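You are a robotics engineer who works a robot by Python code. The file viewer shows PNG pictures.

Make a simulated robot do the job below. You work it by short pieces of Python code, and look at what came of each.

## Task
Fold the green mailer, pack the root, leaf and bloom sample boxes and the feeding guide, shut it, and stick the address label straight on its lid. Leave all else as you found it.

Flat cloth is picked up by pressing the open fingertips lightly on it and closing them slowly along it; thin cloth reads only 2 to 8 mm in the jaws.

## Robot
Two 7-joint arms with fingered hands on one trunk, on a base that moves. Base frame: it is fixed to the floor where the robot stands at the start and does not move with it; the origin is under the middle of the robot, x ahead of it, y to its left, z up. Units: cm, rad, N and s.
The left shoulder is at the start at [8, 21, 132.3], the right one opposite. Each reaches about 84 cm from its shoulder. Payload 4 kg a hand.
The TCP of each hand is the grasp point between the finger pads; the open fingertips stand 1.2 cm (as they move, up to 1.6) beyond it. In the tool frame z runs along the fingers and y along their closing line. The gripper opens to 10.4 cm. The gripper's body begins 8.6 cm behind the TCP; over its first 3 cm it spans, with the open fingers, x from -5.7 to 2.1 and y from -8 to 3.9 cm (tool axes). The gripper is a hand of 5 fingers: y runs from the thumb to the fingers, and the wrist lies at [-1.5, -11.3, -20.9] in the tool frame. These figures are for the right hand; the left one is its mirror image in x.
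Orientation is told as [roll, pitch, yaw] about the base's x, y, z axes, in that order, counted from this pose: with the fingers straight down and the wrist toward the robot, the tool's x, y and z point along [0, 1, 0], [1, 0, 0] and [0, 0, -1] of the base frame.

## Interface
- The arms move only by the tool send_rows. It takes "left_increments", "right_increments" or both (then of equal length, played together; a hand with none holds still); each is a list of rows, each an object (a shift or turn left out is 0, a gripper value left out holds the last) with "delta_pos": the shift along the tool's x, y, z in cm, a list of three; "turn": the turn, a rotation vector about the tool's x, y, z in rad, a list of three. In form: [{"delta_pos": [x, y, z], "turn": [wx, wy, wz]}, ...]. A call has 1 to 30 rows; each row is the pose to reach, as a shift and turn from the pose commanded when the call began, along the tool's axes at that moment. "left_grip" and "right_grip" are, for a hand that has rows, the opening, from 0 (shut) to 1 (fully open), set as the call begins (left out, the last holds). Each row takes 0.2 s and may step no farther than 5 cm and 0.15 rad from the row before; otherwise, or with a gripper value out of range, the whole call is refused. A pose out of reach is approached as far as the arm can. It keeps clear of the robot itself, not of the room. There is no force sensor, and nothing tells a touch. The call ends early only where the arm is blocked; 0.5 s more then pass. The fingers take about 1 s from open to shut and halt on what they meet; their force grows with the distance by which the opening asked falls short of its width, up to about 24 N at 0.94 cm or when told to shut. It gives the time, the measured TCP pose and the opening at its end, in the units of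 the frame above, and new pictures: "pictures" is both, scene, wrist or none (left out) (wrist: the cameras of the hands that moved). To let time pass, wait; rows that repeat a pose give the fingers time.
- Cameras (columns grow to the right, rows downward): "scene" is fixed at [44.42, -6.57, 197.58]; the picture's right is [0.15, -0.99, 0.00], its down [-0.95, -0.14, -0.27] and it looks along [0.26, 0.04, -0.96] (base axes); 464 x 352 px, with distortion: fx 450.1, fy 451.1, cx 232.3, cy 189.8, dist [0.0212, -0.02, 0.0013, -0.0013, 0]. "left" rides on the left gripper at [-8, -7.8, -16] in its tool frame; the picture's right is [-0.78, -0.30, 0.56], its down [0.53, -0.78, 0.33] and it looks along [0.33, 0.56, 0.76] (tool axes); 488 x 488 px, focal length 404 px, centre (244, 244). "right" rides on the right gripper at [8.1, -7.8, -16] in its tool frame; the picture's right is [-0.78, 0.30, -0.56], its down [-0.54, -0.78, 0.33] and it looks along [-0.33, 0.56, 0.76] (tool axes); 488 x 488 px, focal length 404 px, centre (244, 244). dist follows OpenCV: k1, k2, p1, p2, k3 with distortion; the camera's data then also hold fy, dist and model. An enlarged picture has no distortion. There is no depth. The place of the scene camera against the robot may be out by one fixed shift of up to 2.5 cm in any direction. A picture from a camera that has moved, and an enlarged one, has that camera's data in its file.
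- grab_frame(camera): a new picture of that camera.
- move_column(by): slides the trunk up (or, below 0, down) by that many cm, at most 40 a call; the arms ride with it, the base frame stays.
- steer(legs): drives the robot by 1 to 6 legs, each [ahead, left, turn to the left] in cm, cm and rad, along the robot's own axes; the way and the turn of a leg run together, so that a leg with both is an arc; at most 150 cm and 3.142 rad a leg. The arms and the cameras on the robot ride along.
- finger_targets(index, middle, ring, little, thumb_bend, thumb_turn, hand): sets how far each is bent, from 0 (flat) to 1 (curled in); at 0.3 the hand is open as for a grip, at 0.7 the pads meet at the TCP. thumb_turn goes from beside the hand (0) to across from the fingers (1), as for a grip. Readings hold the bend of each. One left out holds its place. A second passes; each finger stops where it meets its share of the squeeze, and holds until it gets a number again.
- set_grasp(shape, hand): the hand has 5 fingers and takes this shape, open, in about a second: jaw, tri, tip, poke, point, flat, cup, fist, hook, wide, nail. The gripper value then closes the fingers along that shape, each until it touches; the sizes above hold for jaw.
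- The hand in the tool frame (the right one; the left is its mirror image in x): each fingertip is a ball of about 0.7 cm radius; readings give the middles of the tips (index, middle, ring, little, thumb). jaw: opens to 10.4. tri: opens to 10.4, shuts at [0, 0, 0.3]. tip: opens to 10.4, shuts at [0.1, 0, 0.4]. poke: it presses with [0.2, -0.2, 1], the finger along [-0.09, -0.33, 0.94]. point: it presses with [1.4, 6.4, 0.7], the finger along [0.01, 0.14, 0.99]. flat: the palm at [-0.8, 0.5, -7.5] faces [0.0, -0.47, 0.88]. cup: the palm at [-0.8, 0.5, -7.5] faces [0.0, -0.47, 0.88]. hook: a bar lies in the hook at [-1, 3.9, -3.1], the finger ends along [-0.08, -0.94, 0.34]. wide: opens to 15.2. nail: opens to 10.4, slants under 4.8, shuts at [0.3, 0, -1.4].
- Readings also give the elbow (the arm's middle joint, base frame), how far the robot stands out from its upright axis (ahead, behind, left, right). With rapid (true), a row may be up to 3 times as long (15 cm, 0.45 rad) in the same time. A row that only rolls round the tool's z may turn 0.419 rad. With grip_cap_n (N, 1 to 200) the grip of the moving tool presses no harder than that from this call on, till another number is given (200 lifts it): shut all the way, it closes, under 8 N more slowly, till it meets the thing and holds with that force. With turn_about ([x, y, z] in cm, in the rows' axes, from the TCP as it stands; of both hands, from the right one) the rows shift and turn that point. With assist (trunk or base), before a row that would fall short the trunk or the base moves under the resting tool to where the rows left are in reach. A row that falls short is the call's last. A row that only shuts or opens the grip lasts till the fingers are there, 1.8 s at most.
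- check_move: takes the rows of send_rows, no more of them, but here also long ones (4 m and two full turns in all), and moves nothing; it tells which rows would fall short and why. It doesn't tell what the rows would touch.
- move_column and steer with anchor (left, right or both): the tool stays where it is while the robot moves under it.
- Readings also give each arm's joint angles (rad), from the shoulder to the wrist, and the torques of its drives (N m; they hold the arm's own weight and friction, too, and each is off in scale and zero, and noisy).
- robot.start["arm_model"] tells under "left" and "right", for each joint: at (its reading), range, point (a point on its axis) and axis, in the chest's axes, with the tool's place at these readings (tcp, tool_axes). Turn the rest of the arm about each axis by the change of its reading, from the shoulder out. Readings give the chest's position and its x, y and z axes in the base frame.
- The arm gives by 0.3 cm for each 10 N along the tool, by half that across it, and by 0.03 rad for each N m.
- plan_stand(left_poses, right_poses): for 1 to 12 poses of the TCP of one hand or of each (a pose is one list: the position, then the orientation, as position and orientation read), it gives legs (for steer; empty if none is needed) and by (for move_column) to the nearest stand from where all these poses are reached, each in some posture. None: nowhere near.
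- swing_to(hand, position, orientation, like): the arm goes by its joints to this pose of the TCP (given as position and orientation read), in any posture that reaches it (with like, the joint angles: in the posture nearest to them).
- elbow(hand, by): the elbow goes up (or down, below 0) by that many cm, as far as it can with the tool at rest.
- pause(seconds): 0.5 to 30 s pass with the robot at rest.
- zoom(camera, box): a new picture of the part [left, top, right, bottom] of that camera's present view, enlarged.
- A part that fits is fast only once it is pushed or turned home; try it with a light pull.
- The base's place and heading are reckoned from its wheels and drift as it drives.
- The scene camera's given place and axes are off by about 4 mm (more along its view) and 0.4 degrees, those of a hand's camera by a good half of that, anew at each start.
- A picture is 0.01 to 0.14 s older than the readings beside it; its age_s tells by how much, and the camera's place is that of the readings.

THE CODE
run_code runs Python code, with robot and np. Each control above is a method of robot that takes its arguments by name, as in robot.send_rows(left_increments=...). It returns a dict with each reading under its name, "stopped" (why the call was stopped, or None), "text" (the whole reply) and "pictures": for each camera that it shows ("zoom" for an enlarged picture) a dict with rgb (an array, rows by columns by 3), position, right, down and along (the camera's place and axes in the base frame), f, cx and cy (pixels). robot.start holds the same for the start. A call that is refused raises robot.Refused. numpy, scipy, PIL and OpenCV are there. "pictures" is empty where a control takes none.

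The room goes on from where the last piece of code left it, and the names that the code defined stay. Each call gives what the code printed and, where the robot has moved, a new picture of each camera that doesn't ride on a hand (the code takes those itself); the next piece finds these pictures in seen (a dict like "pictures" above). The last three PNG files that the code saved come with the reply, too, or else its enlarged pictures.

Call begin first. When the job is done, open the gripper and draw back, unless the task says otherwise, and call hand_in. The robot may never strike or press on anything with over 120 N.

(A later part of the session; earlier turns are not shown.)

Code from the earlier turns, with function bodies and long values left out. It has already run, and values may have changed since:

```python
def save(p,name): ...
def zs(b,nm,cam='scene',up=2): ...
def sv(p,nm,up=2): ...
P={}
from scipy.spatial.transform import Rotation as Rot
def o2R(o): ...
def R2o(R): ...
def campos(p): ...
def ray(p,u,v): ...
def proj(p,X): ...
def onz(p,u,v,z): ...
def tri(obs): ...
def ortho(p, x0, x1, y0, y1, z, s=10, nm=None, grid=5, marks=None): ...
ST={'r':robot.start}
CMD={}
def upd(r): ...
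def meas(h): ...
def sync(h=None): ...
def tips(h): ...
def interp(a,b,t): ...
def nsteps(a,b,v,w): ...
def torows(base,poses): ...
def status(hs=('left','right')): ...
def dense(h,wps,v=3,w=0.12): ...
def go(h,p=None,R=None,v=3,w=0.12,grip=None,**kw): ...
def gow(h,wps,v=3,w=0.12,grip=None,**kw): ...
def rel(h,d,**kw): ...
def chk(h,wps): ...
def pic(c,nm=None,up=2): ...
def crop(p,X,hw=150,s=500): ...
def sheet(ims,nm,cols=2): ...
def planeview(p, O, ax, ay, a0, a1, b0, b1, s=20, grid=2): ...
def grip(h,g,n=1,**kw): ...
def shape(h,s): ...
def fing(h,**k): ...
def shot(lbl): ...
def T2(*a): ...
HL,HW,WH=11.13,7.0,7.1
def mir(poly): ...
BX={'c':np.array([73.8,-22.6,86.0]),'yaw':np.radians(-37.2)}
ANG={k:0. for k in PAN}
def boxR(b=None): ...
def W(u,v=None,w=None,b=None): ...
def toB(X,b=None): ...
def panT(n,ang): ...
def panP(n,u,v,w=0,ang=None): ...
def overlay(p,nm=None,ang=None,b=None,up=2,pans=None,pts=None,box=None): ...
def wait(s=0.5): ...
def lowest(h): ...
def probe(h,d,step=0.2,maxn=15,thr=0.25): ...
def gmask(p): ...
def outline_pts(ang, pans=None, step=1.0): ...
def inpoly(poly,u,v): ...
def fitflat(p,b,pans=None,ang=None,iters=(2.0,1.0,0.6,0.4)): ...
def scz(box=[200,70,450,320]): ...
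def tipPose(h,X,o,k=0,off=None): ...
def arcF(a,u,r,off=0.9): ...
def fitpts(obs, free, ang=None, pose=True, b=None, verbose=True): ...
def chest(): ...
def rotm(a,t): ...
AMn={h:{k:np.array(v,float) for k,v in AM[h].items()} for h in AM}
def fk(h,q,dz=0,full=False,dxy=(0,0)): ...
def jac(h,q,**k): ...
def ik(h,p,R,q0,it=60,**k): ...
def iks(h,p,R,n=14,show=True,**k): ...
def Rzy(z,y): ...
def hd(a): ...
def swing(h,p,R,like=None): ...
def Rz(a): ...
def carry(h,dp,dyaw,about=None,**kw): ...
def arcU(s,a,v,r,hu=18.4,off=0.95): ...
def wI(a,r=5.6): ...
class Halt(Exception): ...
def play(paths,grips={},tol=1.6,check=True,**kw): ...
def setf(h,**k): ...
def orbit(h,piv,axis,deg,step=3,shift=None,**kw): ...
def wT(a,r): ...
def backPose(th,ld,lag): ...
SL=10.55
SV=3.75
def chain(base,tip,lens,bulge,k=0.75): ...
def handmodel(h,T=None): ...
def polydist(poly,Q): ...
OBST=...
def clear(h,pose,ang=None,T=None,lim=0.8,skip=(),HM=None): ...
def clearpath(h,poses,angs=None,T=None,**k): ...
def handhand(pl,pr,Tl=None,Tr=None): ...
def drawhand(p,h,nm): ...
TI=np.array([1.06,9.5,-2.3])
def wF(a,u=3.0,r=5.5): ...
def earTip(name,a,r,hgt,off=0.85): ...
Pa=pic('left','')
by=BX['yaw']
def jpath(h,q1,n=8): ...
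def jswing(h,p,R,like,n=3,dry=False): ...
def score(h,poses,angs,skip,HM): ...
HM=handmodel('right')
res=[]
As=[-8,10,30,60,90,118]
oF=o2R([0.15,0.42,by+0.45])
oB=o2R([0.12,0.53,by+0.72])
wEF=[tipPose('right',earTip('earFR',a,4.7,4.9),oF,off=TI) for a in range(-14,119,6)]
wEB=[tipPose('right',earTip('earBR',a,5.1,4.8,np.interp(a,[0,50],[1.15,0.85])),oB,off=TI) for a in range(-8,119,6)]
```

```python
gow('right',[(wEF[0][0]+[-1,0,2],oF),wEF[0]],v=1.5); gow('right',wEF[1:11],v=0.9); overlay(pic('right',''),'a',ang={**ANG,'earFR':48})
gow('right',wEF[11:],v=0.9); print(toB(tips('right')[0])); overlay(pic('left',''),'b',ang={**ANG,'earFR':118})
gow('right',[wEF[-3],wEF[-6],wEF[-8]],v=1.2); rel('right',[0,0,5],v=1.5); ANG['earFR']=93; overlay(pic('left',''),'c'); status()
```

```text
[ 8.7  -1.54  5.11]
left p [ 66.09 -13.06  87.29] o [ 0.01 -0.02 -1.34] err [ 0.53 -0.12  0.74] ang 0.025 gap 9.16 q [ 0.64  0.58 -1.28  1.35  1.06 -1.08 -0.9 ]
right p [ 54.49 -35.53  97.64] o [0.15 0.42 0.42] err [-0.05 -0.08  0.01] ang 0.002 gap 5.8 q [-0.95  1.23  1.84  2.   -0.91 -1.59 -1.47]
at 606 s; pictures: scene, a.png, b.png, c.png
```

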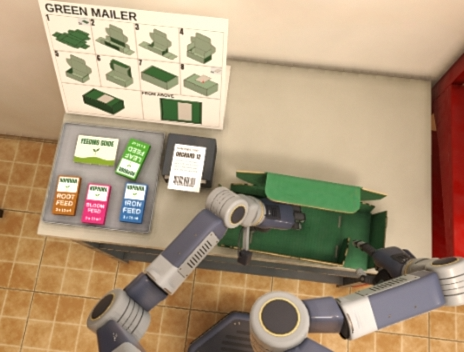

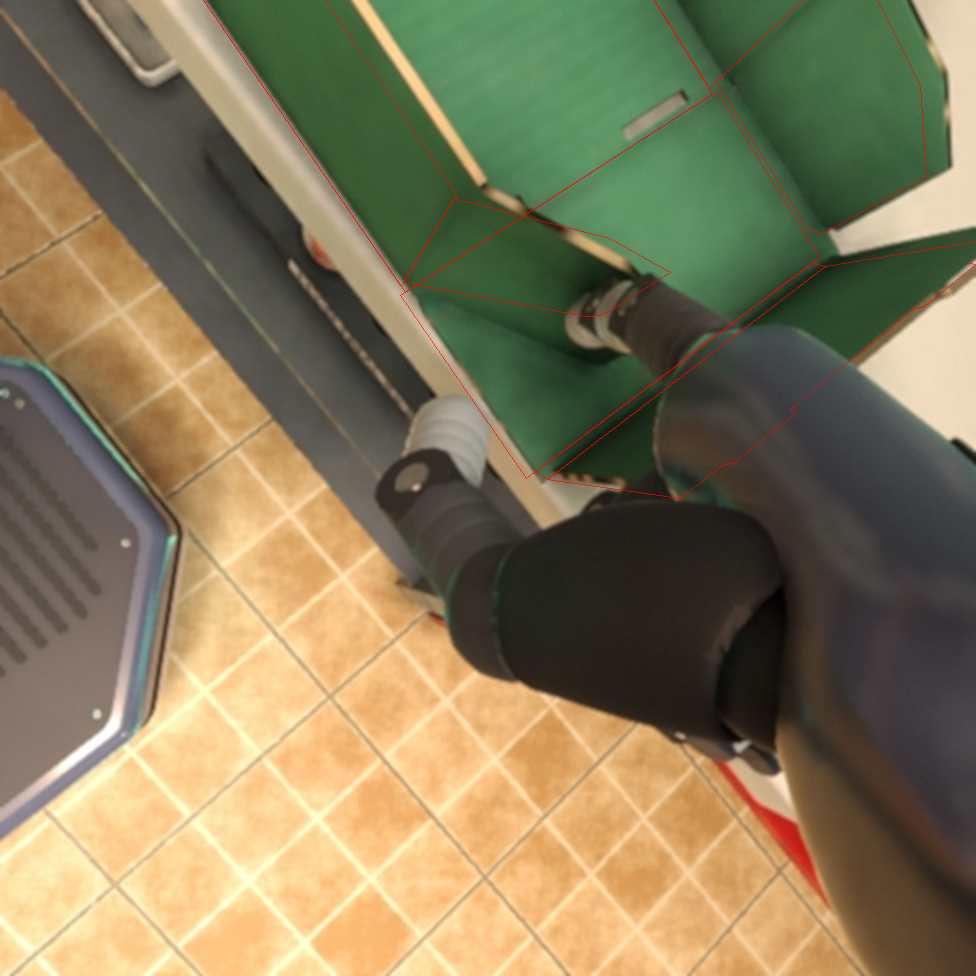

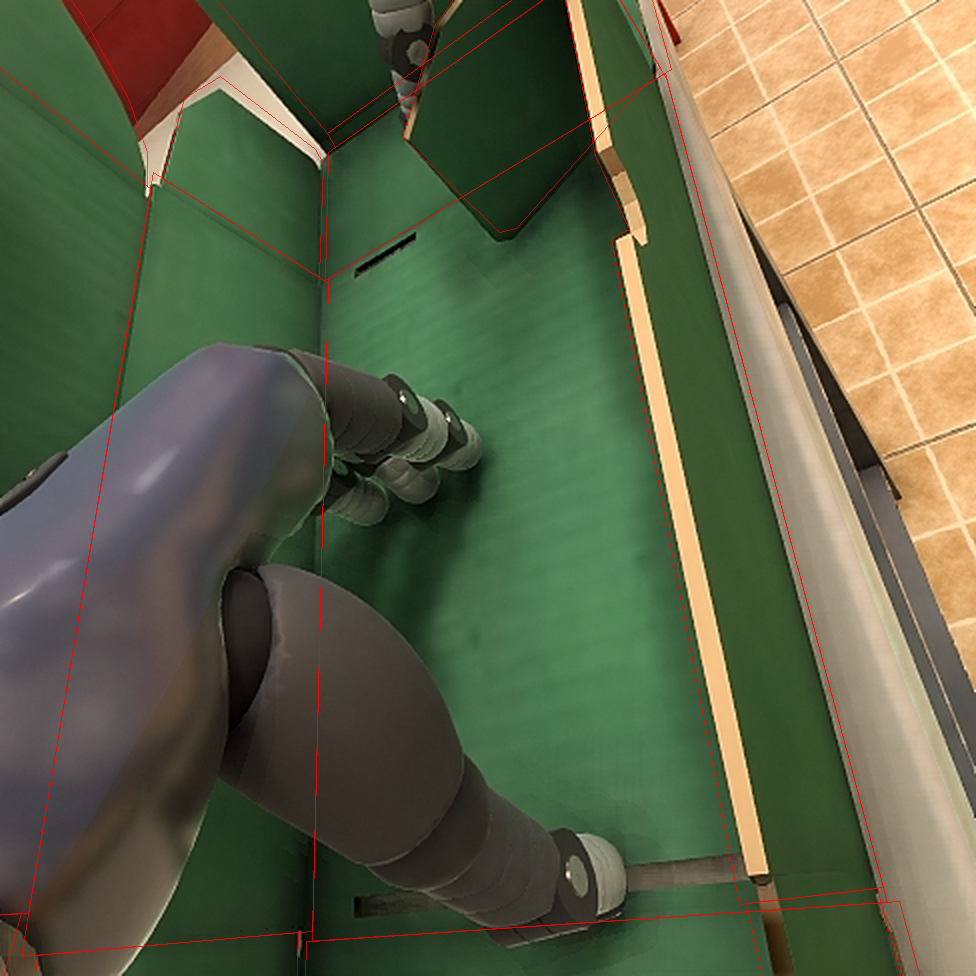

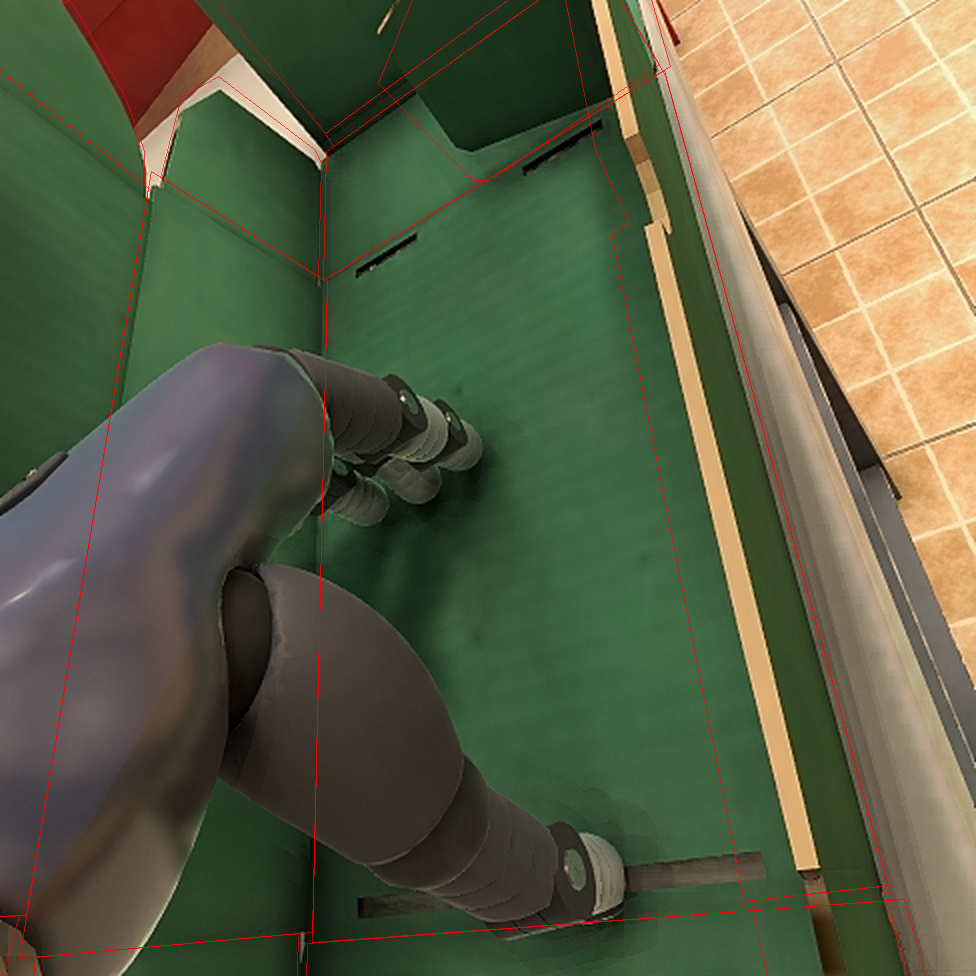

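```python
print(ST['r']['right_elbow'])
rel('right',[0,0,3],v=1.5)
keep=CMD['left']
r=upd(robot.move_column(by=8,anchor='left')); print(r['stopped'],r['chest position']); sync('right'); status()
jswing('right',[56,-38,108],oB,[0.6,0.4,-0.7,1.9,0.5,-1.8,-0.4],dry=True)
```

```text
[42.91, -13.03, 122.89]
None [19.95, -15.97, 140.07]
left p [ 66.09 -13.04  87.28] o [ 0.01 -0.03 -1.34] err [ 0.53 -0.1   0.73] ang 0.029 gap 9.07 q [ 0.56  0.54 -1.28  1.1   1.13 -0.91 -1.1 ]
right p [ 54.76 -35.43 108.66] o [0.15 0.42 0.42] err [0. 0. 0.] ang 0.000 gap 5.8 q [-0.94  1.29  1.74  2.03 -1.01 -1.67 -1.46]
target q [ 1.08  1.23 -1.65  1.85  1.31 -1.46  0.15] err 0.00 margin 0.55
  right clear: ok
  hands (17.2, 'palm', 'index3')
at 611 s; pictures: scene
```

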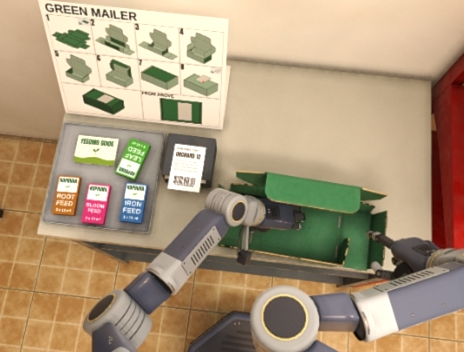

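```python
def armclear(h,q,**k):
    p,R,pts,_=fk(h,q,full=True,**k); X=np.vstack([np.linspace(pts[1],pts[3],8),np.linspace(pts[3],pts[5],10)]); out={}
    for n,(lo,hi) in OBST.items():
        d=np.linalg.norm(np.maximum(0,np.maximum(np.array(lo)-X,X-np.array(hi))),axis=1).min()-5.5
        if d<6: out[n]=round(float(d),1)
    return out
def ik0(h,p,R,q0,it=60,**k):
    lo,hi=AMn[h]['range'].T; q=np.clip(np.array(q0,float),lo,hi); ql=q.copy(); Wt=np.array([1,1,1,20,20,20.])
    for i in range(it):
        J,pc,Rc=jac(h,q,**k); e=np.r_[p-pc,Rot.from_matrix(R@Rc.T).as_rotvec()]*Wt; J=J*Wt[:,None]
        dq=J.T@np.linalg.solve(J@J.T+4*np.eye(6),e)+((np.eye(7)-np.linalg.pinv(J)@J)@(0.3*(ql-q)) if i<it-10 else 0)
        dq*=min(1,0.4/np.abs(dq).max()); q=np.clip(q+dq,lo,hi)
    pc,Rc=fk(h,q,**k); return q,np.linalg.norm(p-pc)+20*Rot.from_matrix(R@Rc.T).magnitude(),np.minimum(q-lo,hi-q).min()
def jswing(h,p,R,like,n=3,dry=False):
    R=o2R(R) if np.shape(R)==(3,) else R
    q,e,m=ik0(h,np.array(p,float),R,like); print('target q',q,'err %.2f margin %.2f'%(e,m),'elbow',fk(h,q,full=True)[2][3])
    J=jpath(h,q,10); ps=[fk(h,x) for x in J]; clearpath(h,ps,lim=3); print('  arm',[armclear(h,x) for x in J[1::2]],'minz %.1f'%min(x[0][2] for x in ps))
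    print('  hands',min((handhand(CMD['left'],x) if h=='right' else handhand(x,CMD['right'])) for x in ps))
    if dry: return
    if e>0.3: raise Halt('ik')
    for i,x in enumerate(jpath(h,q,n)):
        pp,RR=fk(h,x) if i<n-1 else (np.array(p,float),R)
        if not swing(h,pp,RR,x): raise Halt('swing')
jswing('right',[58,-36,104],oB,[0.7,0.5,-0.8,1.7,0.6,-1.8,-0.4],dry=True)
for x in [wEB[0],wEB[-1]]:
    q,e,m=ik0('right',x[0],x[1],[0.7,0.5,-0.8,1.7,0.6,-1.8,-0.4]); print(q,e,m,armclear('right',q))
```

```text
target q [ 0.7   0.47 -0.85  1.73  0.53 -1.95 -0.3 ] err 0.00 margin 0.06 elbow [ 35.92 -46.13 112.72]
  right clear: little1-shelf2 1.0@3, little2-shelf2 1.0@3, palm-shelf2 1.3@2, little3-shelf2 1.3@3, index3-dustR 1.7@8, ring1-shelf2 1.9@3, ring2-shelf2 1.9@3, ring3-shelf2 2.0@3
  arm [{'shelf2': 5.9}, {}, {}, {'shelf2': 5.5}, {}] minz 104.0
  hands (13.3, 'palm', 'index3')
[ 0.56  0.66 -0.8   1.06  0.6  -1.51 -0.52] 3.115300799063337e-14 0.49368109712312647 {}
[ 0.61  0.44 -0.88  1.4   0.47 -1.61 -0.35] 2.4035718076419608e-14 0.39510762303093405 {}
at 611 s; pictures: none, as the robot has not moved
```

```python
ANG.update(front=83,earFR=82)
pth=[(wEB[0][0]+[-6,-2,7],oB)]; print(pth[0][0]); clearpath('right',dense('right',pth,1.0),lim=1.5)
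gow('right',pth,v=2)
r=upd(robot.elbow(hand='right',by=-30)); print(r['right_elbow']); status(['right'])
pth=[(wEB[0][0]+[-1,0,4],oB),(wEB[0][0]+[0,0,1],oB),wEB[0]]
clearpath('right',dense('right',pth,0.6)); print(chk('right',pth+wEB[1:]))
Pc=scz([170,130,420,330]); overlay(Pc,'a'); overlay(pic('left',''),'b')
```

```text
[ 62.03 -42.76 100.49]
  right clear: ok
[39.11, -34.92, 112.85]
right p [ 61.9  -42.87 100.48] o [0.12 0.53 0.69] err [-0.13 -0.11 -0.01] ang 0.003 gap 5.8 q [-0.12  0.46  0.47  1.49 -0.05 -1.92 -0.95]
  right clear: index1-dustR -0.1@8, index2-dustR -0.1@8, index3-dustR 0.4@8, index3-earBR 0.7@13, index2-earBR 0.8@18
every row is in reach
right fingertips at the last pose, as now bent (base frame): [[68.2, -27.3, 91.5], [63.5, -34.4, 98.8], [64.4, -35.5, 99.3], [65.2, -36.3, 99.4], [62.3, -29.3, 95.3]]
at 619 s; pictures: scene, a.png, b.png
```

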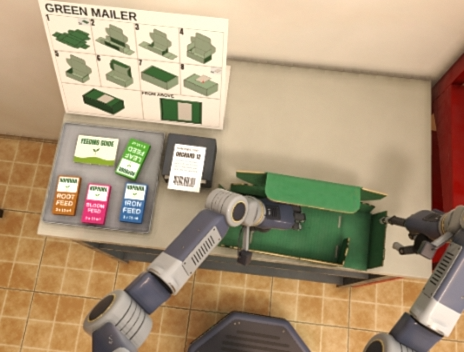

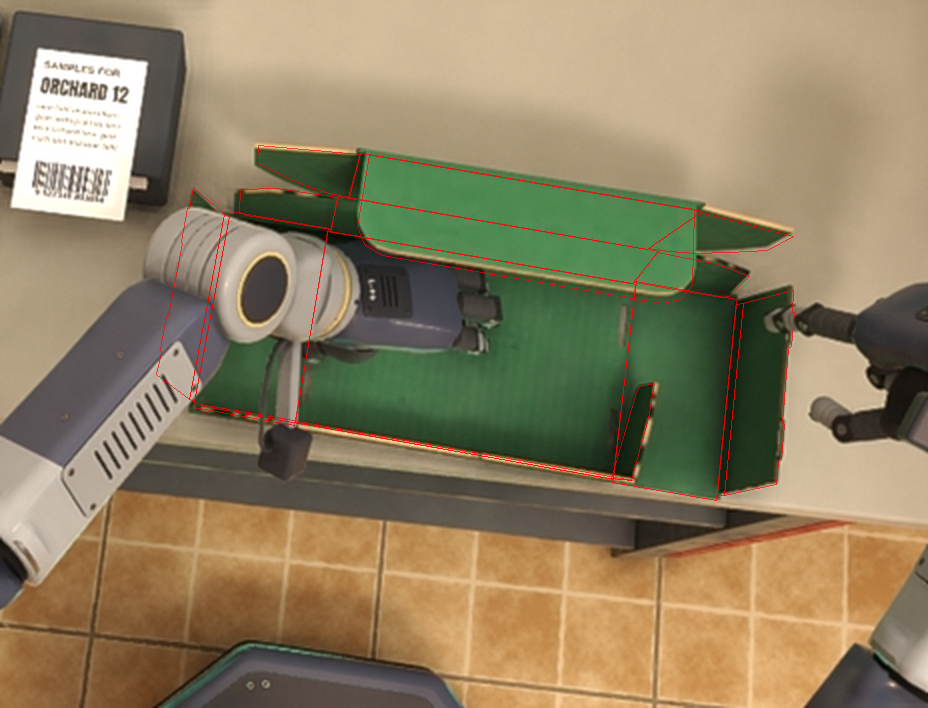

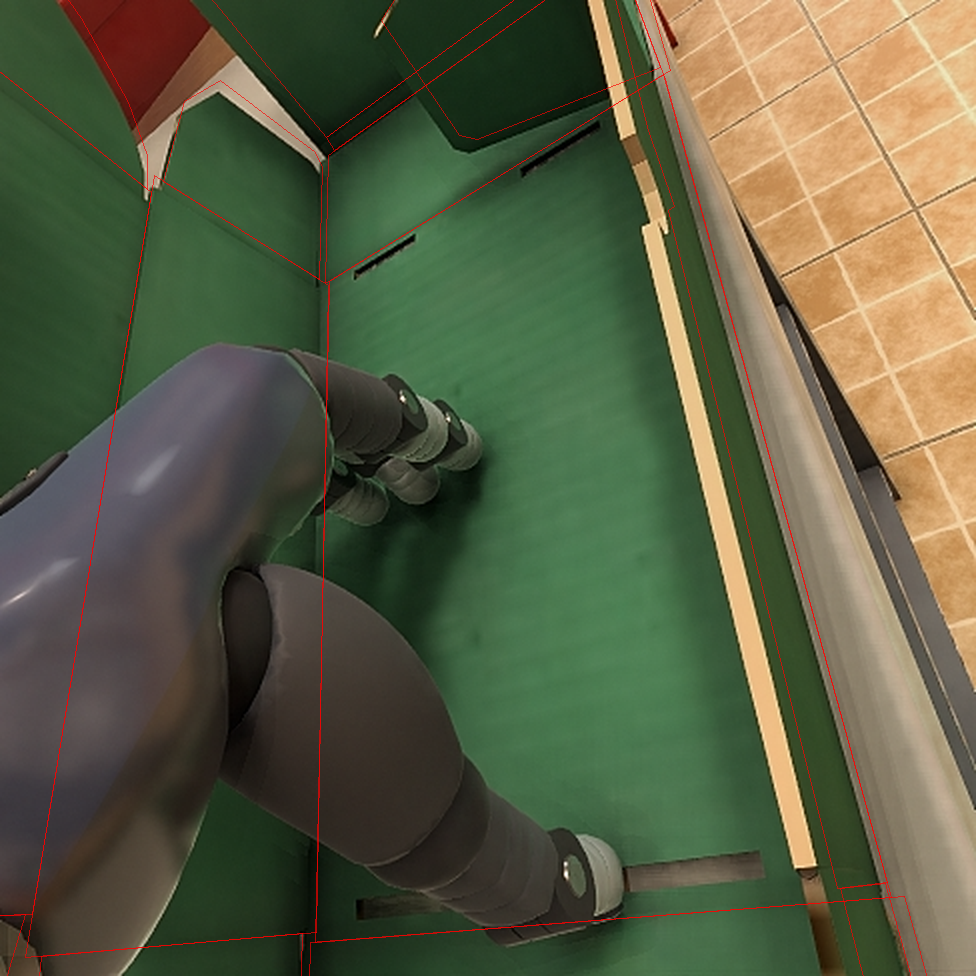

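```python
ANG.update(front=84.5); BX['c']=np.array([66.2,-18.05,86.15]); BX['yaw']=np.radians(-1.5); by=BX['yaw']; Vb=boxR()[:,1]; Ub=boxR()[:,0]
AE=list(range(-8,125,6))
wEB=[tipPose('right',earTip('earBR',a,5.1,4.8,np.interp(a,[0,50],[1.15,0.85])),oB,off=TI) for a in AE]
pth=[(wEB[0][0]+[-1,-1.8,4],oB),(wEB[0][0]+[0,-1,1.5],oB),wEB[0]]
clearpath('right',dense('right',pth,0.6)); clearpath('right',wEB,[{'earBR':max(0,a)} for a in AE])
gow('right',pth,v=1.2); overlay(pic('left',''),'a')
gow('right',wEB[1:],v=0.8); print(toB(tips('right')[0])); overlay(pic('left',''),'b',ang={**ANG,'earBR':122})
gow('right',[wEB[-3],wEB[-6],wEB[-9]],v=1.2); rel('right',[-1,-1,4.5],v=1.5); ANG['earBR']=90; overlay(pic('left',''),'c'); status()
```

```text
right clear: index2-earBR 0.8@19, index3-earBR 0.8@19
  right clear: index3-earBR -0.2@13, index2-earBR 0.0@6
[8.16 3.1  5.47]
left p [ 66.07 -13.05  87.27] o [ 0.01 -0.02 -1.35] err [ 0.51 -0.11  0.72] ang 0.025 gap 9.09 q [ 0.56  0.54 -1.28  1.1   1.14 -0.9  -1.11]
right p [ 60.45 -38.64  98.66] o [0.12 0.53 0.69] err [-0.33  0.02  0.09] ang 0.004 gap 5.86 q [-0.21  0.36  0.42  1.54  0.01 -1.87 -0.81]
at 634 s; pictures: scene, a.png, b.png, c.png
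```

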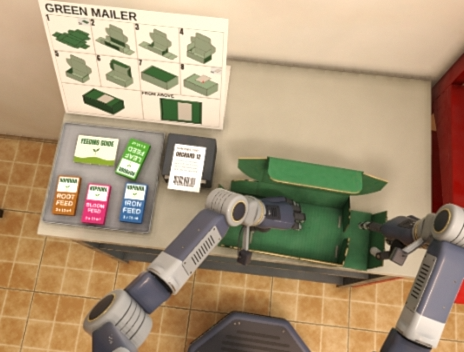

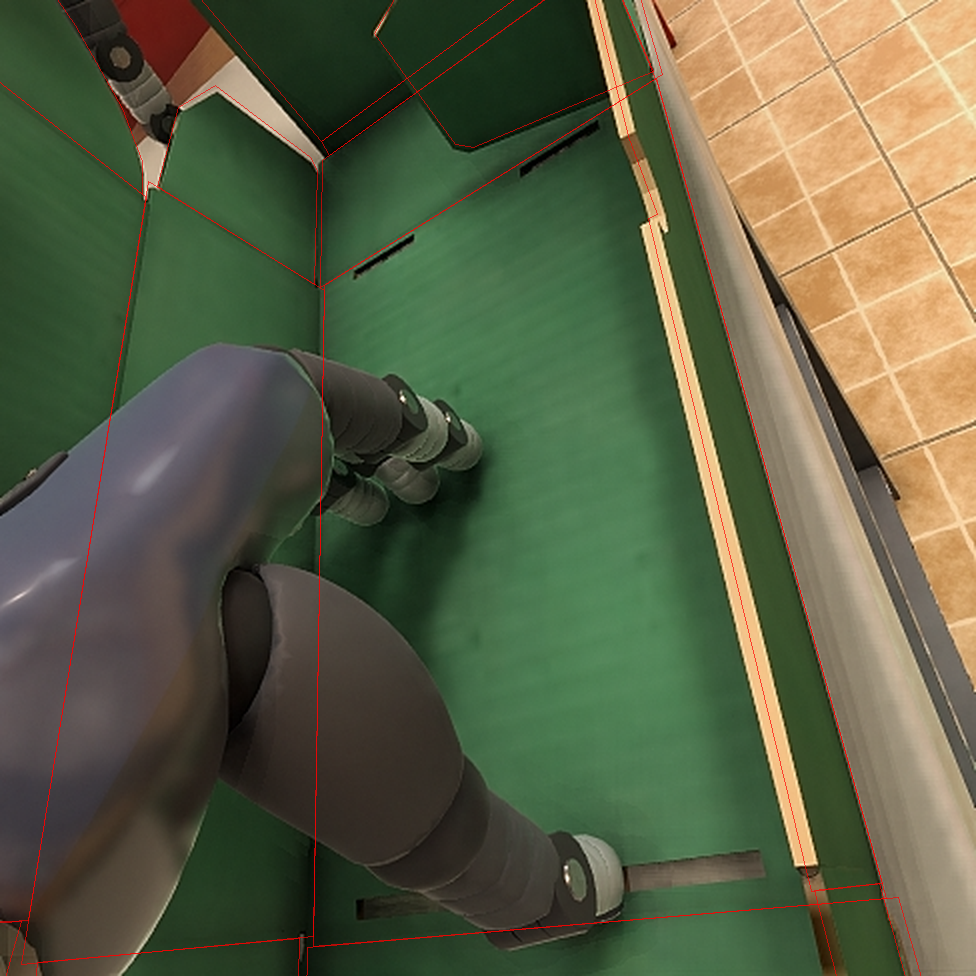

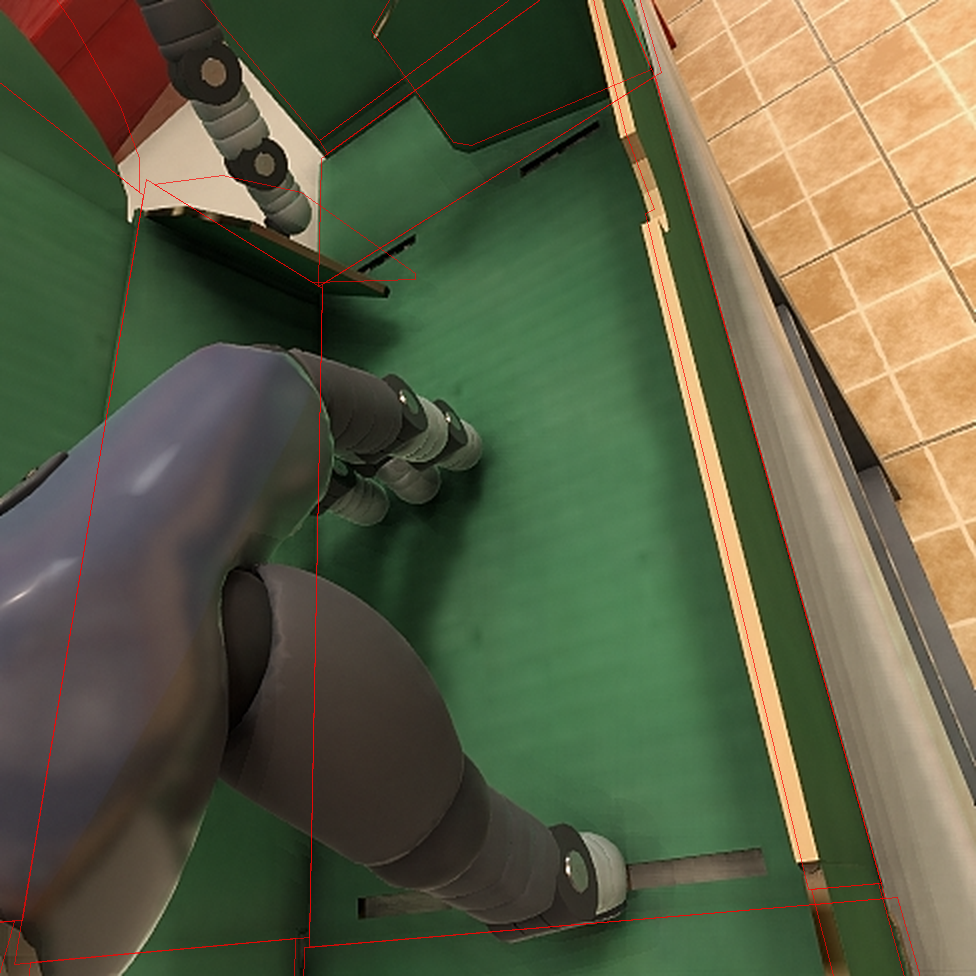

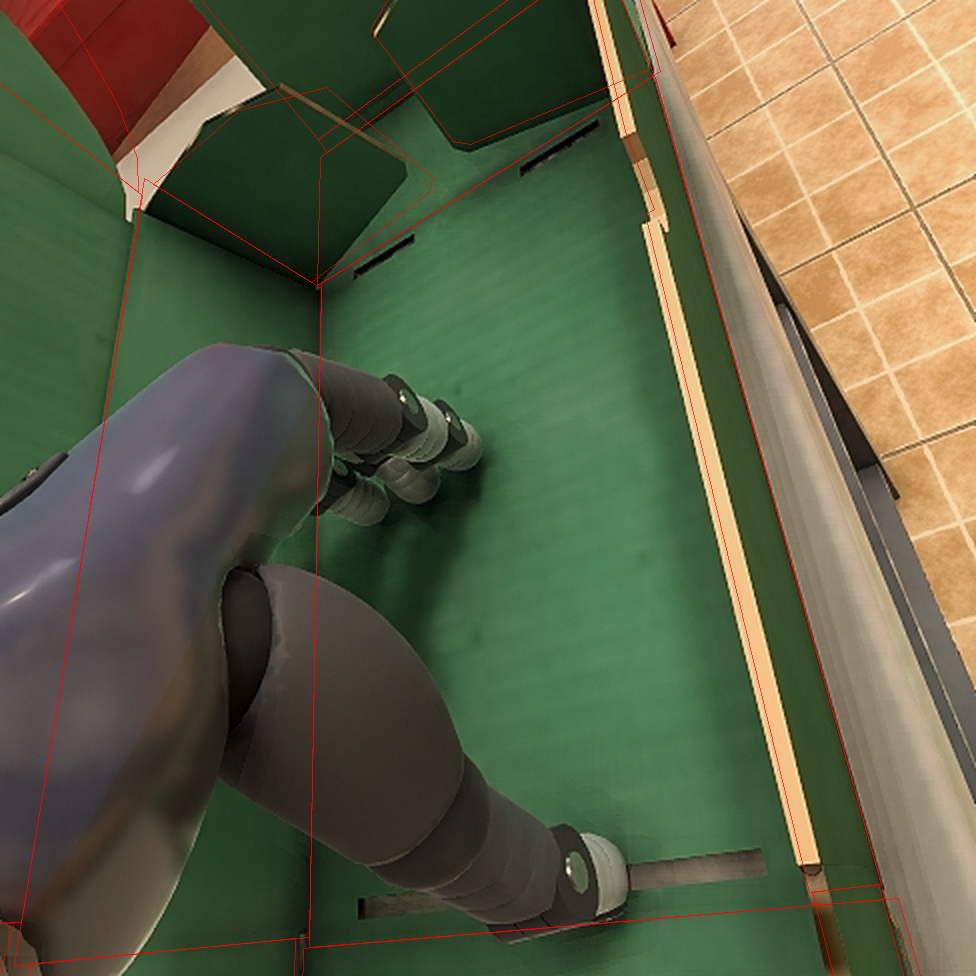

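```python
Pa=P['left']; Pc=scz([170,110,420,310])
ANG.update(back=75)
a,b=fitpts([(Pa,384,255,'base',SL,SV),(Pa,559,149,'base',SL,-SV),(Pa,130,220,'lid',10.15,14.3),(Pa,278,85,'earBR',17.55,12.35),(Pa,407,168,'earBR',17.4,7.65),(Pa,375,35,'earFR',17.55,-12.35),(Pa,463,149,'earFR',17.4,-7.65),(Pa,795,866,'front',-10.9,-14.1)],['back','front','earBR','earFR'])
ANG.update(a); overlay(Pc,'a')
```

```text
{'back': np.float64(76.3), 'front': np.float64(88.1), 'earBR': np.float64(89.9), 'earFR': np.float64(78.8)} [ 66.05 -18.14  86.15] yaw -0.3 res [ 0  1  3 -6 -8 -3  1  0  0  0 -6  3  1 -5  1  1]
at 636 s; pictures: a.png
```

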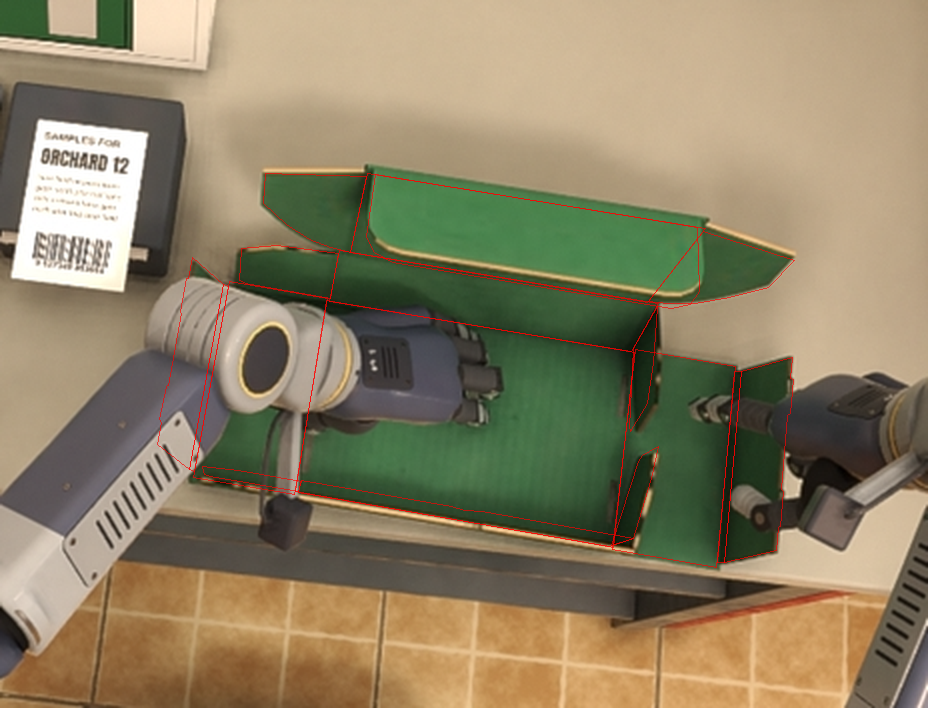

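```python
ANG.update(back=75.5,front=85,earBR=89,earFR=80,lid=10)
def sideTip(s,al,u,v,w):
    n='side'+('R' if s>0 else 'L'); return W(panP(n,s*u,v,w,{**ANG,n:al}))
oS=o2R([0,0.12,by+1.0])
pth=[tipPose('right',W(24,-1,12),oS,off=TI),tipPose('right',W(22.5,-1.5,1.5),oS,off=TI),tipPose('right',W(20.2,-1.5,1.5),oS,off=TI)]
clearpath('right',dense('right',pth,0.7),lim=1.2)
AS=list(range(0,61,4)); wS=[tipPose('right',sideTip(1,a,np.interp(a,[0,12],[19.5,19.1]),-1.5,1.5),oS,off=TI) for a in AS]
clearpath('right',wS,[{'sideR':a} for a in AS],lim=1.2); print(chk('right',pth+wS))
for x in [pth[0],pth[1]]:
    q,e,m=ik0('right',x[0],x[1],ST['r']['right_joint angles']); print(q,e,m,armclear('right',q))
```

```text
right clear: index3-innerR 0.2@37, wrist-shelf2 0.5@11, index2-innerR 0.6@37, little2-shelf1 0.7@29, little3-shelf1 0.7@29, ring2-shelf1 1.0@27, ring3-shelf1 1.0@27, index3-spineR 1.0@37, index3-table 1.2@33
  right clear: index3-innerR -0.8@3, index2-innerR -0.1@0, index3-spineR 0.5@3, index1-innerR 0.9@0, index3-table 1.2@0, index3-sideR 1.2@2
every row is in reach
right fingertips at the last pose, as now bent (base frame): [[64.1, -31.7, 94.0], [60.2, -41.5, 97.7], [61.2, -42.5, 98.3], [62.1, -43.1, 98.6], [58.4, -36.2, 94.9]]
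[ 0.19  0.35  0.6   1.47  0.34 -1.84 -1.65] 1.886312392270153e-14 0.17123953463252795 {'shelf2': 1.4}
[ 0.15  0.27  0.62  1.21  0.36 -1.52 -1.77] 3.180268210364173e-14 0.4885193786510109 {}
at 638 s; pictures: scene
```

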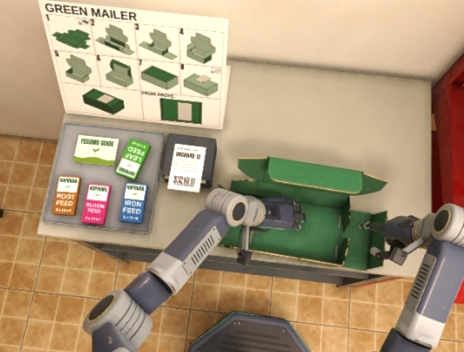

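```python
oS=o2R([0,0.1,by+0.7])
pth=[tipPose('right',W(16,-6,11.5),o2R([0,0.3,by+0.6]),off=TI),tipPose('right',W(22.5,-9,10),oS,off=TI),tipPose('right',W(23,-8,2.5),oS,off=TI),tipPose('right',W(21.5,-3,1.5),oS,off=TI),tipPose('right',W(20.2,-2,1.5),oS,off=TI)]
clearpath('right',dense('right',pth,0.7),lim=2.5,skip=('table',))
wS=[tipPose('right',sideTip(1,a,np.interp(a,[0,12],[19.4,19.0]),-2,1.5),oS,off=TI) for a in AS]
clearpath('right',wS,[{'sideR':a} for a in AS],lim=1.2); print(chk('right',pth+wS))
for x in pth:
    q,e,m=ik0('right',x[0],x[1],ST['r']['right_joint angles']); print(q,e,m,armclear('right',q))
```

```text
right clear: index3-innerR 0.2@46, index2-innerR 0.5@46, index3-spineR 1.0@46, index1-innerR 1.2@46, index3-sideR 1.7@46, little3-shelf1 1.9@35, little2-shelf1 2.0@35, palm-shelf1 2.3@35, index2-spineR 2.3@46
  right clear: index3-innerR -0.8@2, index2-innerR -0.4@3, index1-innerR 0.4@0, index3-spineR 0.5@2, index3-sideR 1.1@3, index3-table 1.2@0
every row is in reach
right fingertips at the last pose, as now bent (base frame): [[63.7, -31.6, 93.9], [56.9, -39.9, 97.4], [57.6, -41.1, 98.0], [58.3, -41.9, 98.3], [56.9, -34.3, 94.6]]
[-0.15 -0.12  0.41  1.99  0.3  -1.63 -0.78] 3.402674520771321e-14 0.37486493552181344 {'shelf2': 5.7}
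[ 0.08 -0.17  0.63  1.84  0.64 -1.58 -1.34] 1.8976487615848193e-14 0.42824912712526886 {}
[ 0.06 -0.15  0.63  1.57  0.64 -1.37 -1.47] 1.1522078404260183e-14 0.6395448679876421 {}
[-0.   -0.03  0.62  1.45  0.56 -1.31 -1.41] 1.5195518605654088e-14 0.694394131729587 {}
[-0.03 -0.02  0.59  1.45  0.55 -1.28 -1.36] 9.05459267877246e-14 0.7225582736461793 {}
at 640 s; pictures: scene
```

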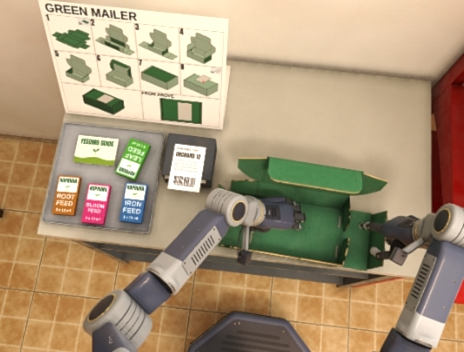

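```python
gow('right',pth[:3],v=2); gow('right',pth[3:],v=1); gow('right',wS[:9],v=0.5); print(toB(tips('right')[0]),ST['r']['right_fingertips'][0])
overlay(pic('right',''),'a',ang={**ANG,'sideR':32},pans=['sideR','innerR','spineR','earFR','earBR']); pic('left','b')
```

```text
[16.53 -1.79  6.12] [1.14, 10.01, -3.04]
at 653 s; pictures: scene, a.png, b.png
```

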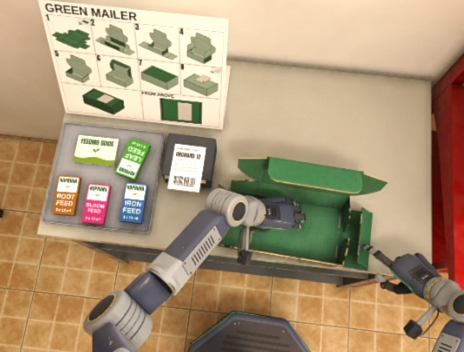

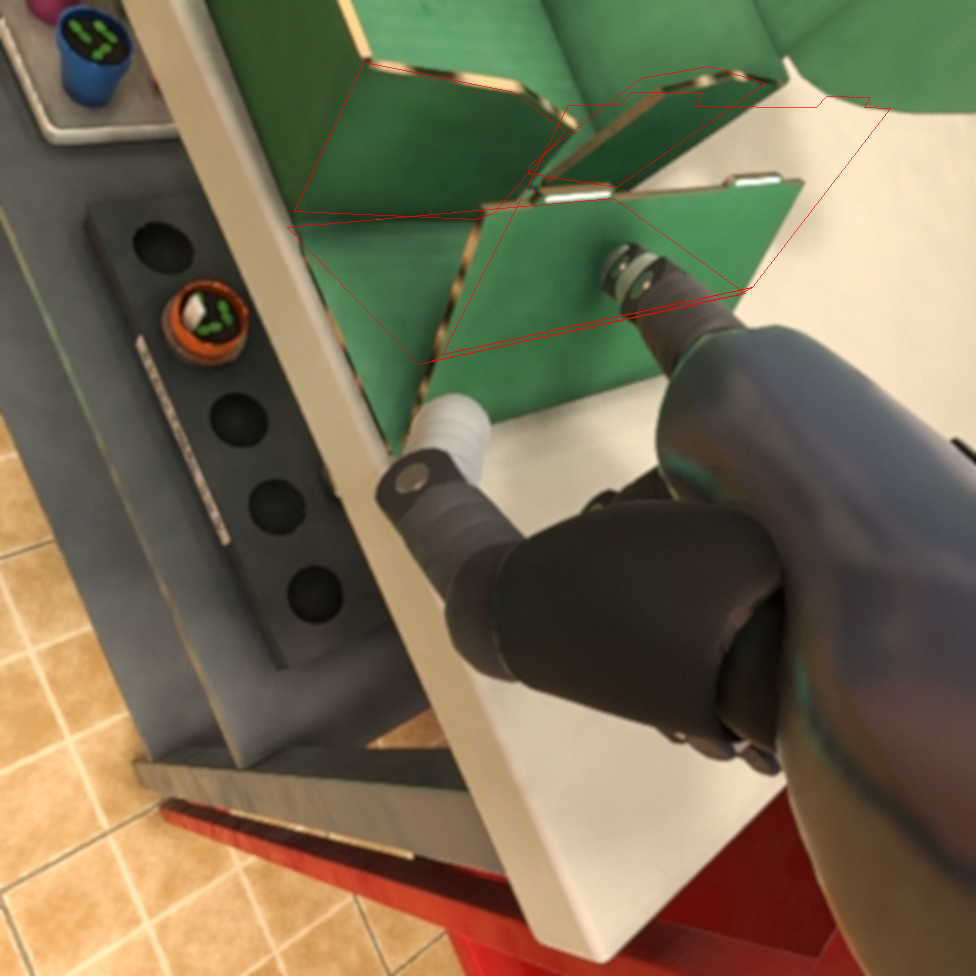

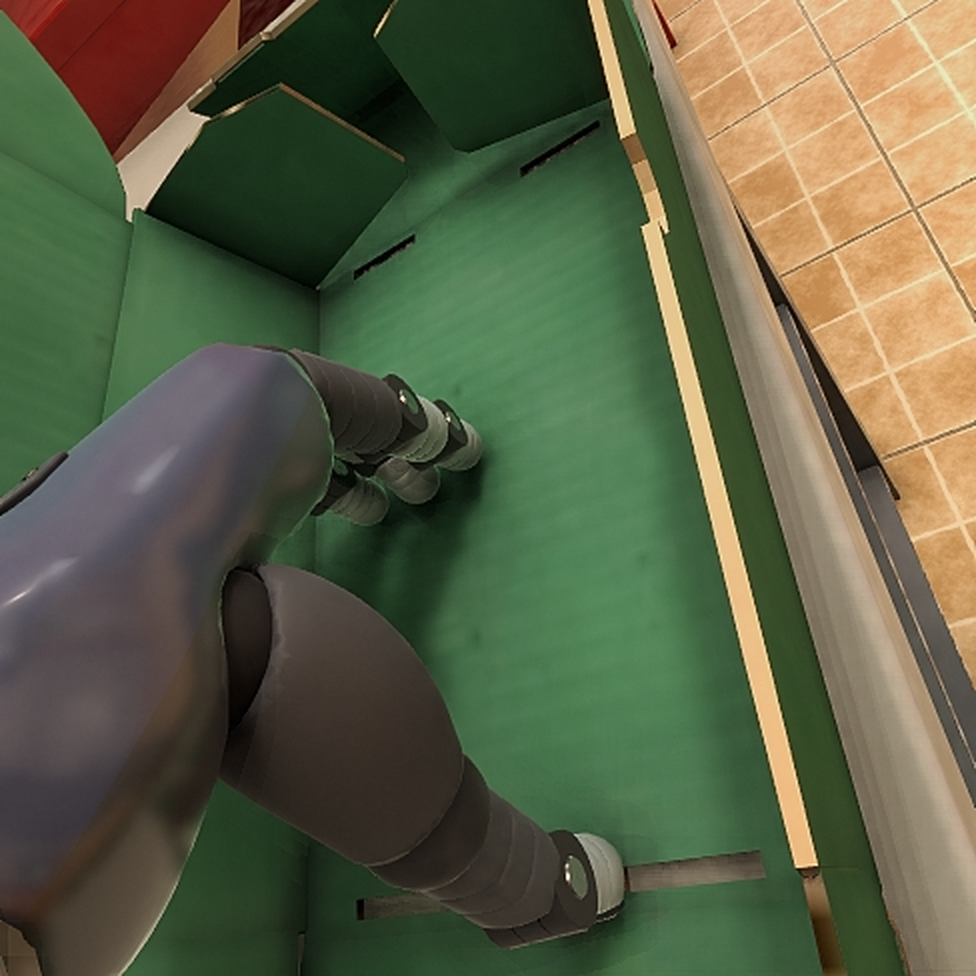

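```python
gow('right',[tipPose('right',W(21.5,-3,5.5),oS,off=TI),tipPose('right',W(23,-11,5.5),oS,off=TI)],v=1)
go('left',np.r_[CMD['left'][0][:2],87.75],v=0.5)
oP=o2R([0,0,0.02-np.pi/2])
pth=[(W(-2,-3,1.6),oP),(W(-2,-5.2,1.6),oP)]; clearpath('left',dense('left',pth,0.7),lim=1.0,skip=('table','base'))
gow('left',pth,v=1); rel('left',[-3.9,0,0],v=0.5); rel('left',[1.5,0,0],v=0.7)
BX['c']=BX['c']+[-3.3,0,0]; BX['yaw']=0.02
Pc=scz([170,110,420,310]); overlay(Pc,'a'); Pa=pic('left',''); overlay(Pa,'b')
```

```text
left clear: thumb3-sideL 0.8@0, thumb1-front 0.8@9, thumb2-front 0.8@9, thumb3-front 0.8@9, index1-front 0.9@9, index2-front 0.9@9, index3-front 0.9@9
at 666 s; pictures: scene, a.png, b.png
```

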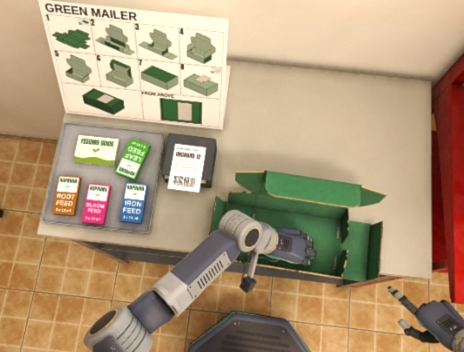

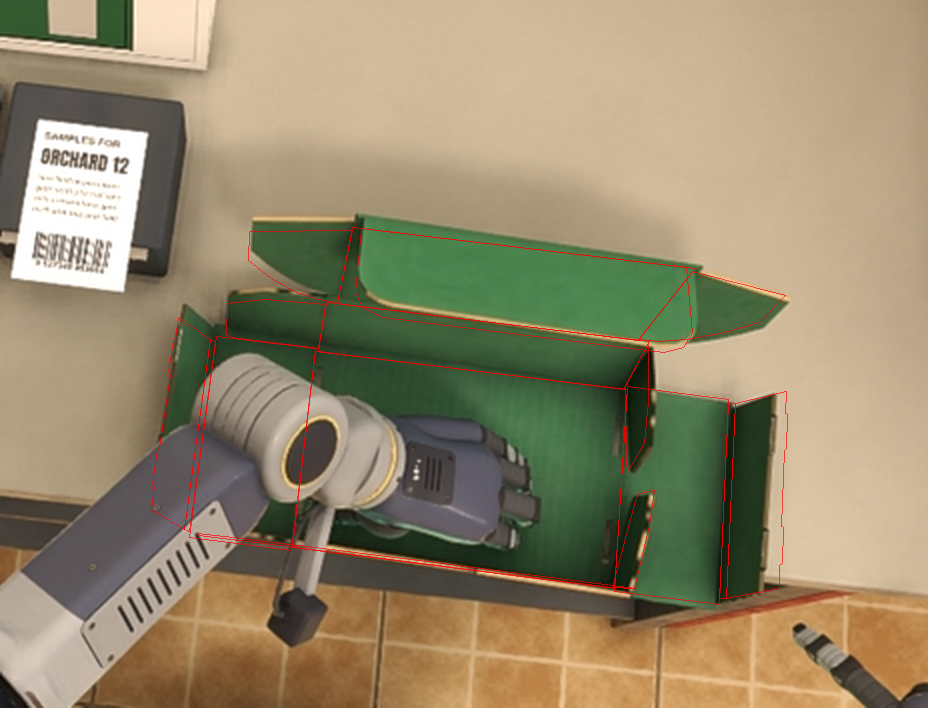

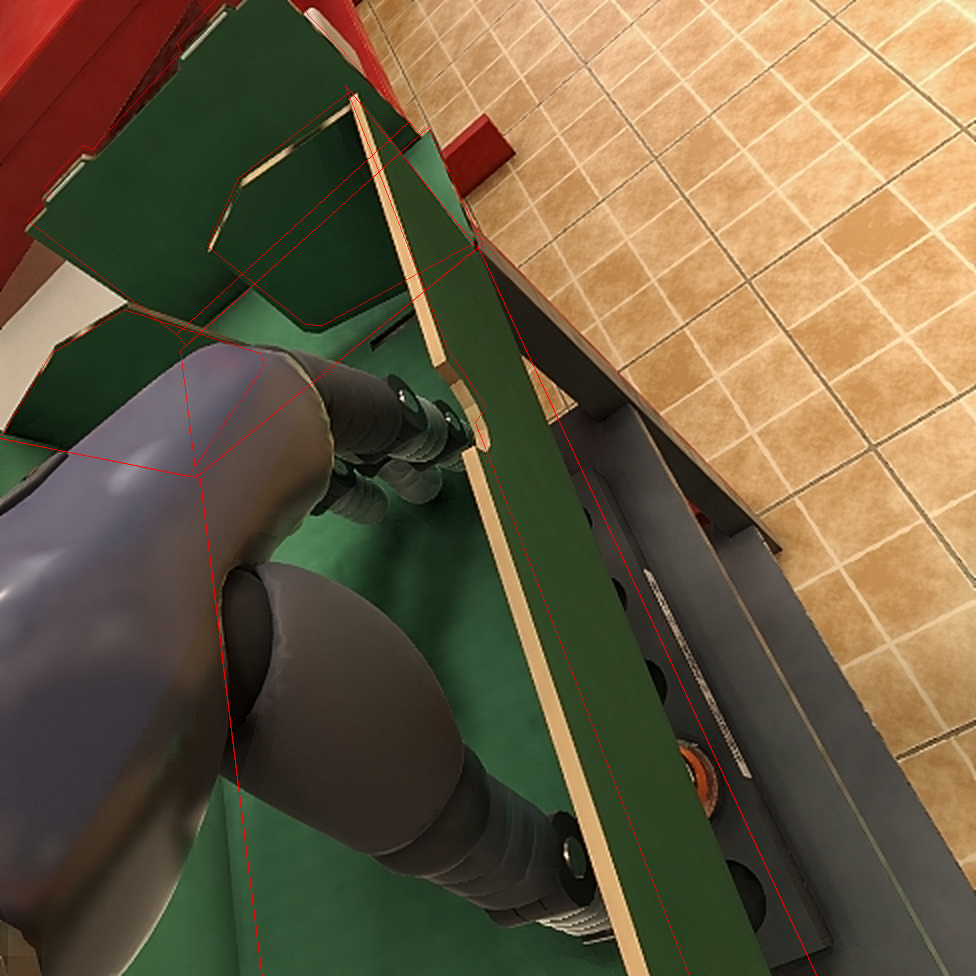

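```python
a3,b3=fitpts([(Pc,608,541,'base',SL,-SV),(Pc,718,603,'sideR',18.3,-7.2),(Pc,734,400,'sideR',18.3,7.2),(Pc,252,217,'dustL',-16.3,25.4),(Pc,789,299,'dustR',16.3,25.4),(Pc,777,393,'innerR',25.8,6.5),(Pc,184,304,'innerL',-25.8,6.5),(Pc,230,292,'earBL',-17.55,12.35),(Pc,632,595,'front',10.9,-14.1),(Pa,355,95,'front',10.9,-14.1),(Pa,430,130,'sideR',18.3,-7.2),(Pa,470,450,'front',-1.05,-14.1)],['back','lid','innerR','innerL','front'])
ANG.update(a3); BX.update(b3); by=BX['yaw']; Vb=boxR()[:,1]; Ub=boxR()[:,0]
oH=o2R([0,0,by-1.45])
hp=[(W(-5.5,-0.5,1.7),oH)]; clearpath('left',dense('left',hp,1.0),lim=1.5,skip=('table','base','sideL'))
gow('left',hp,v=1); probe('left',[0,0,-1],step=0.3,maxn=7,thr=0.6)
def wSide(s,a,r=6.3):
    v=np.interp(a,[0,22,60,92],[-5.6,-5.6,-3.0,-1.5]); pit=np.interp(a,[0,22,90],[-0.62,-0.62,-0.25]); yaw=s*np.interp(a,[0,22,90],[0.2,0.2,0.75])
    return tipPose('right' if s>0 else 'left',arcU(s,a,v,r,hu=HL,off=0.9),[0,pit,by+yaw],off=TI*[s,1,1])
AS=list(range(-8,93,5)); wS=[wSide(1,a) for a in AS]
pre=[(wS[0][0]+[-5,-3,5],wS[0][1]),(wS[0][0]+[-5,-1,0],wS[0][1])]
clearpath('right',dense('right',pre+wS[:1],1.0),lim=1.5); clearpath('right',wS,[{'sideR':max(0,a)} for a in AS],lim=1.0); print(chk('right',pre+wS))
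clearpath('left',[CMD['left']],[{'sideR':92}],lim=3,skip=('table','base','sideL'))
```

```text
{'back': np.float64(77.6), 'lid': np.float64(7.1), 'innerR': np.float64(29.5), 'innerL': np.float64(19.3), 'front': np.float64(83.0)} [ 63.37 -17.94  86.15] yaw -0.6 res [-2 -4 -4  2 -4  1  2  1  0 -1  0 -1  0 -2  2  0 -3 -6 -3 -4  2  1  1 -2]
  left clear: ok
-87.55 e 0.06 [-87.17 -87.15 -87.5  -89.52 -87.24] [ 0.55  7.19  1.88  5.66  0.46  0.36 -0.03]
-87.25 e -0.23 [-87.18 -87.06 -87.52 -89.54 -87.21] [ 0.17  6.69  1.96  4.27  0.35  0.47 -0.07]
-86.95 e -0.27 [-86.99 -86.98 -87.33 -89.35 -86.88] [ 0.07  6.25  1.02  2.99 -0.21  0.43 -0.05]
-86.65 e -0.52 [-87.   -86.99 -87.35 -89.37 -86.92] [-0.14  5.68  0.97  1.31 -0.61  0.56 -0.14]
-86.35 e -0.79 [-87.01 -86.84 -87.37 -89.39 -86.85] [-0.57  4.56 -0.08 -0.89 -1.11  0.49 -0.17]
  right clear: index3-table -0.2@23, index3-sideR 0.3@23, index2-sideR 0.3@23, index3-spineR 0.7@23, index2-spineR 0.7@23, index2-table 1.1@23, index2-innerR 1.3@23, index3-innerR 1.3@23, index1-sideR 1.5@23
  right clear: index3-earFR -0.6@19, index2-sideR -0.5@2, index3-sideR -0.5@2, index2-spineR -0.3@8, index3-table -0.2@0, index3-spineR -0.2@7, index2-earFR 0.1@20, index2-innerR 0.3@8, index3-innerR 0.4@7, index1-sideR 0.4@10, index1-spineR 0.6@10, index1-innerR 0.9@10
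every row is in reach
right fingertips at the last pose, as now bent (base frame): [[61.5, -29.6, 92.7], [54.9, -38.7, 92.4], [55.5, -40.0, 92.9], [56.2, -40.9, 93.2], [55.0, -32.6, 91.0]]
  left clear: little3-back 2.2@0, little2-back 2.4@0, little1-back 2.7@0
at 674 s; pictures: scene
```

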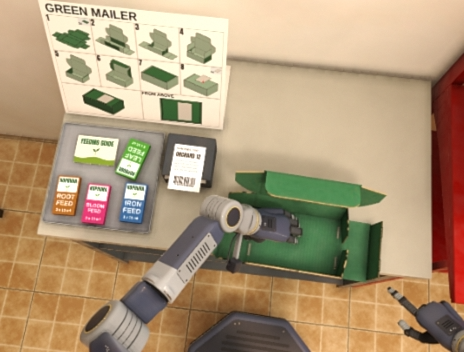

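```python
rel('left',[0,0,0.2],v=1)
gow('right',pre,v=2); gow('right',wS[:1],v=1); gow('right',wS[1:13],v=0.8,w=0.06)
overlay(pic('right',''),'a',ang={**ANG,'sideR':52},pans=['sideR','innerR','spineR','earFR','earBR'])
gow('right',wS[13:],v=0.6,w=0.06); print(toB(tips('right')[0]),ST['r']['right_fingertips'][0])
overlay(pic('right',''),'b',ang={**ANG,'sideR':90},pans=['sideR','innerR','spineR']); pic('left','c')
```

```text
[12.32 -1.58  6.64] [1.3, 9.67, -2.51]
at 690 s; pictures: scene, a.png, b.png, c.png
```

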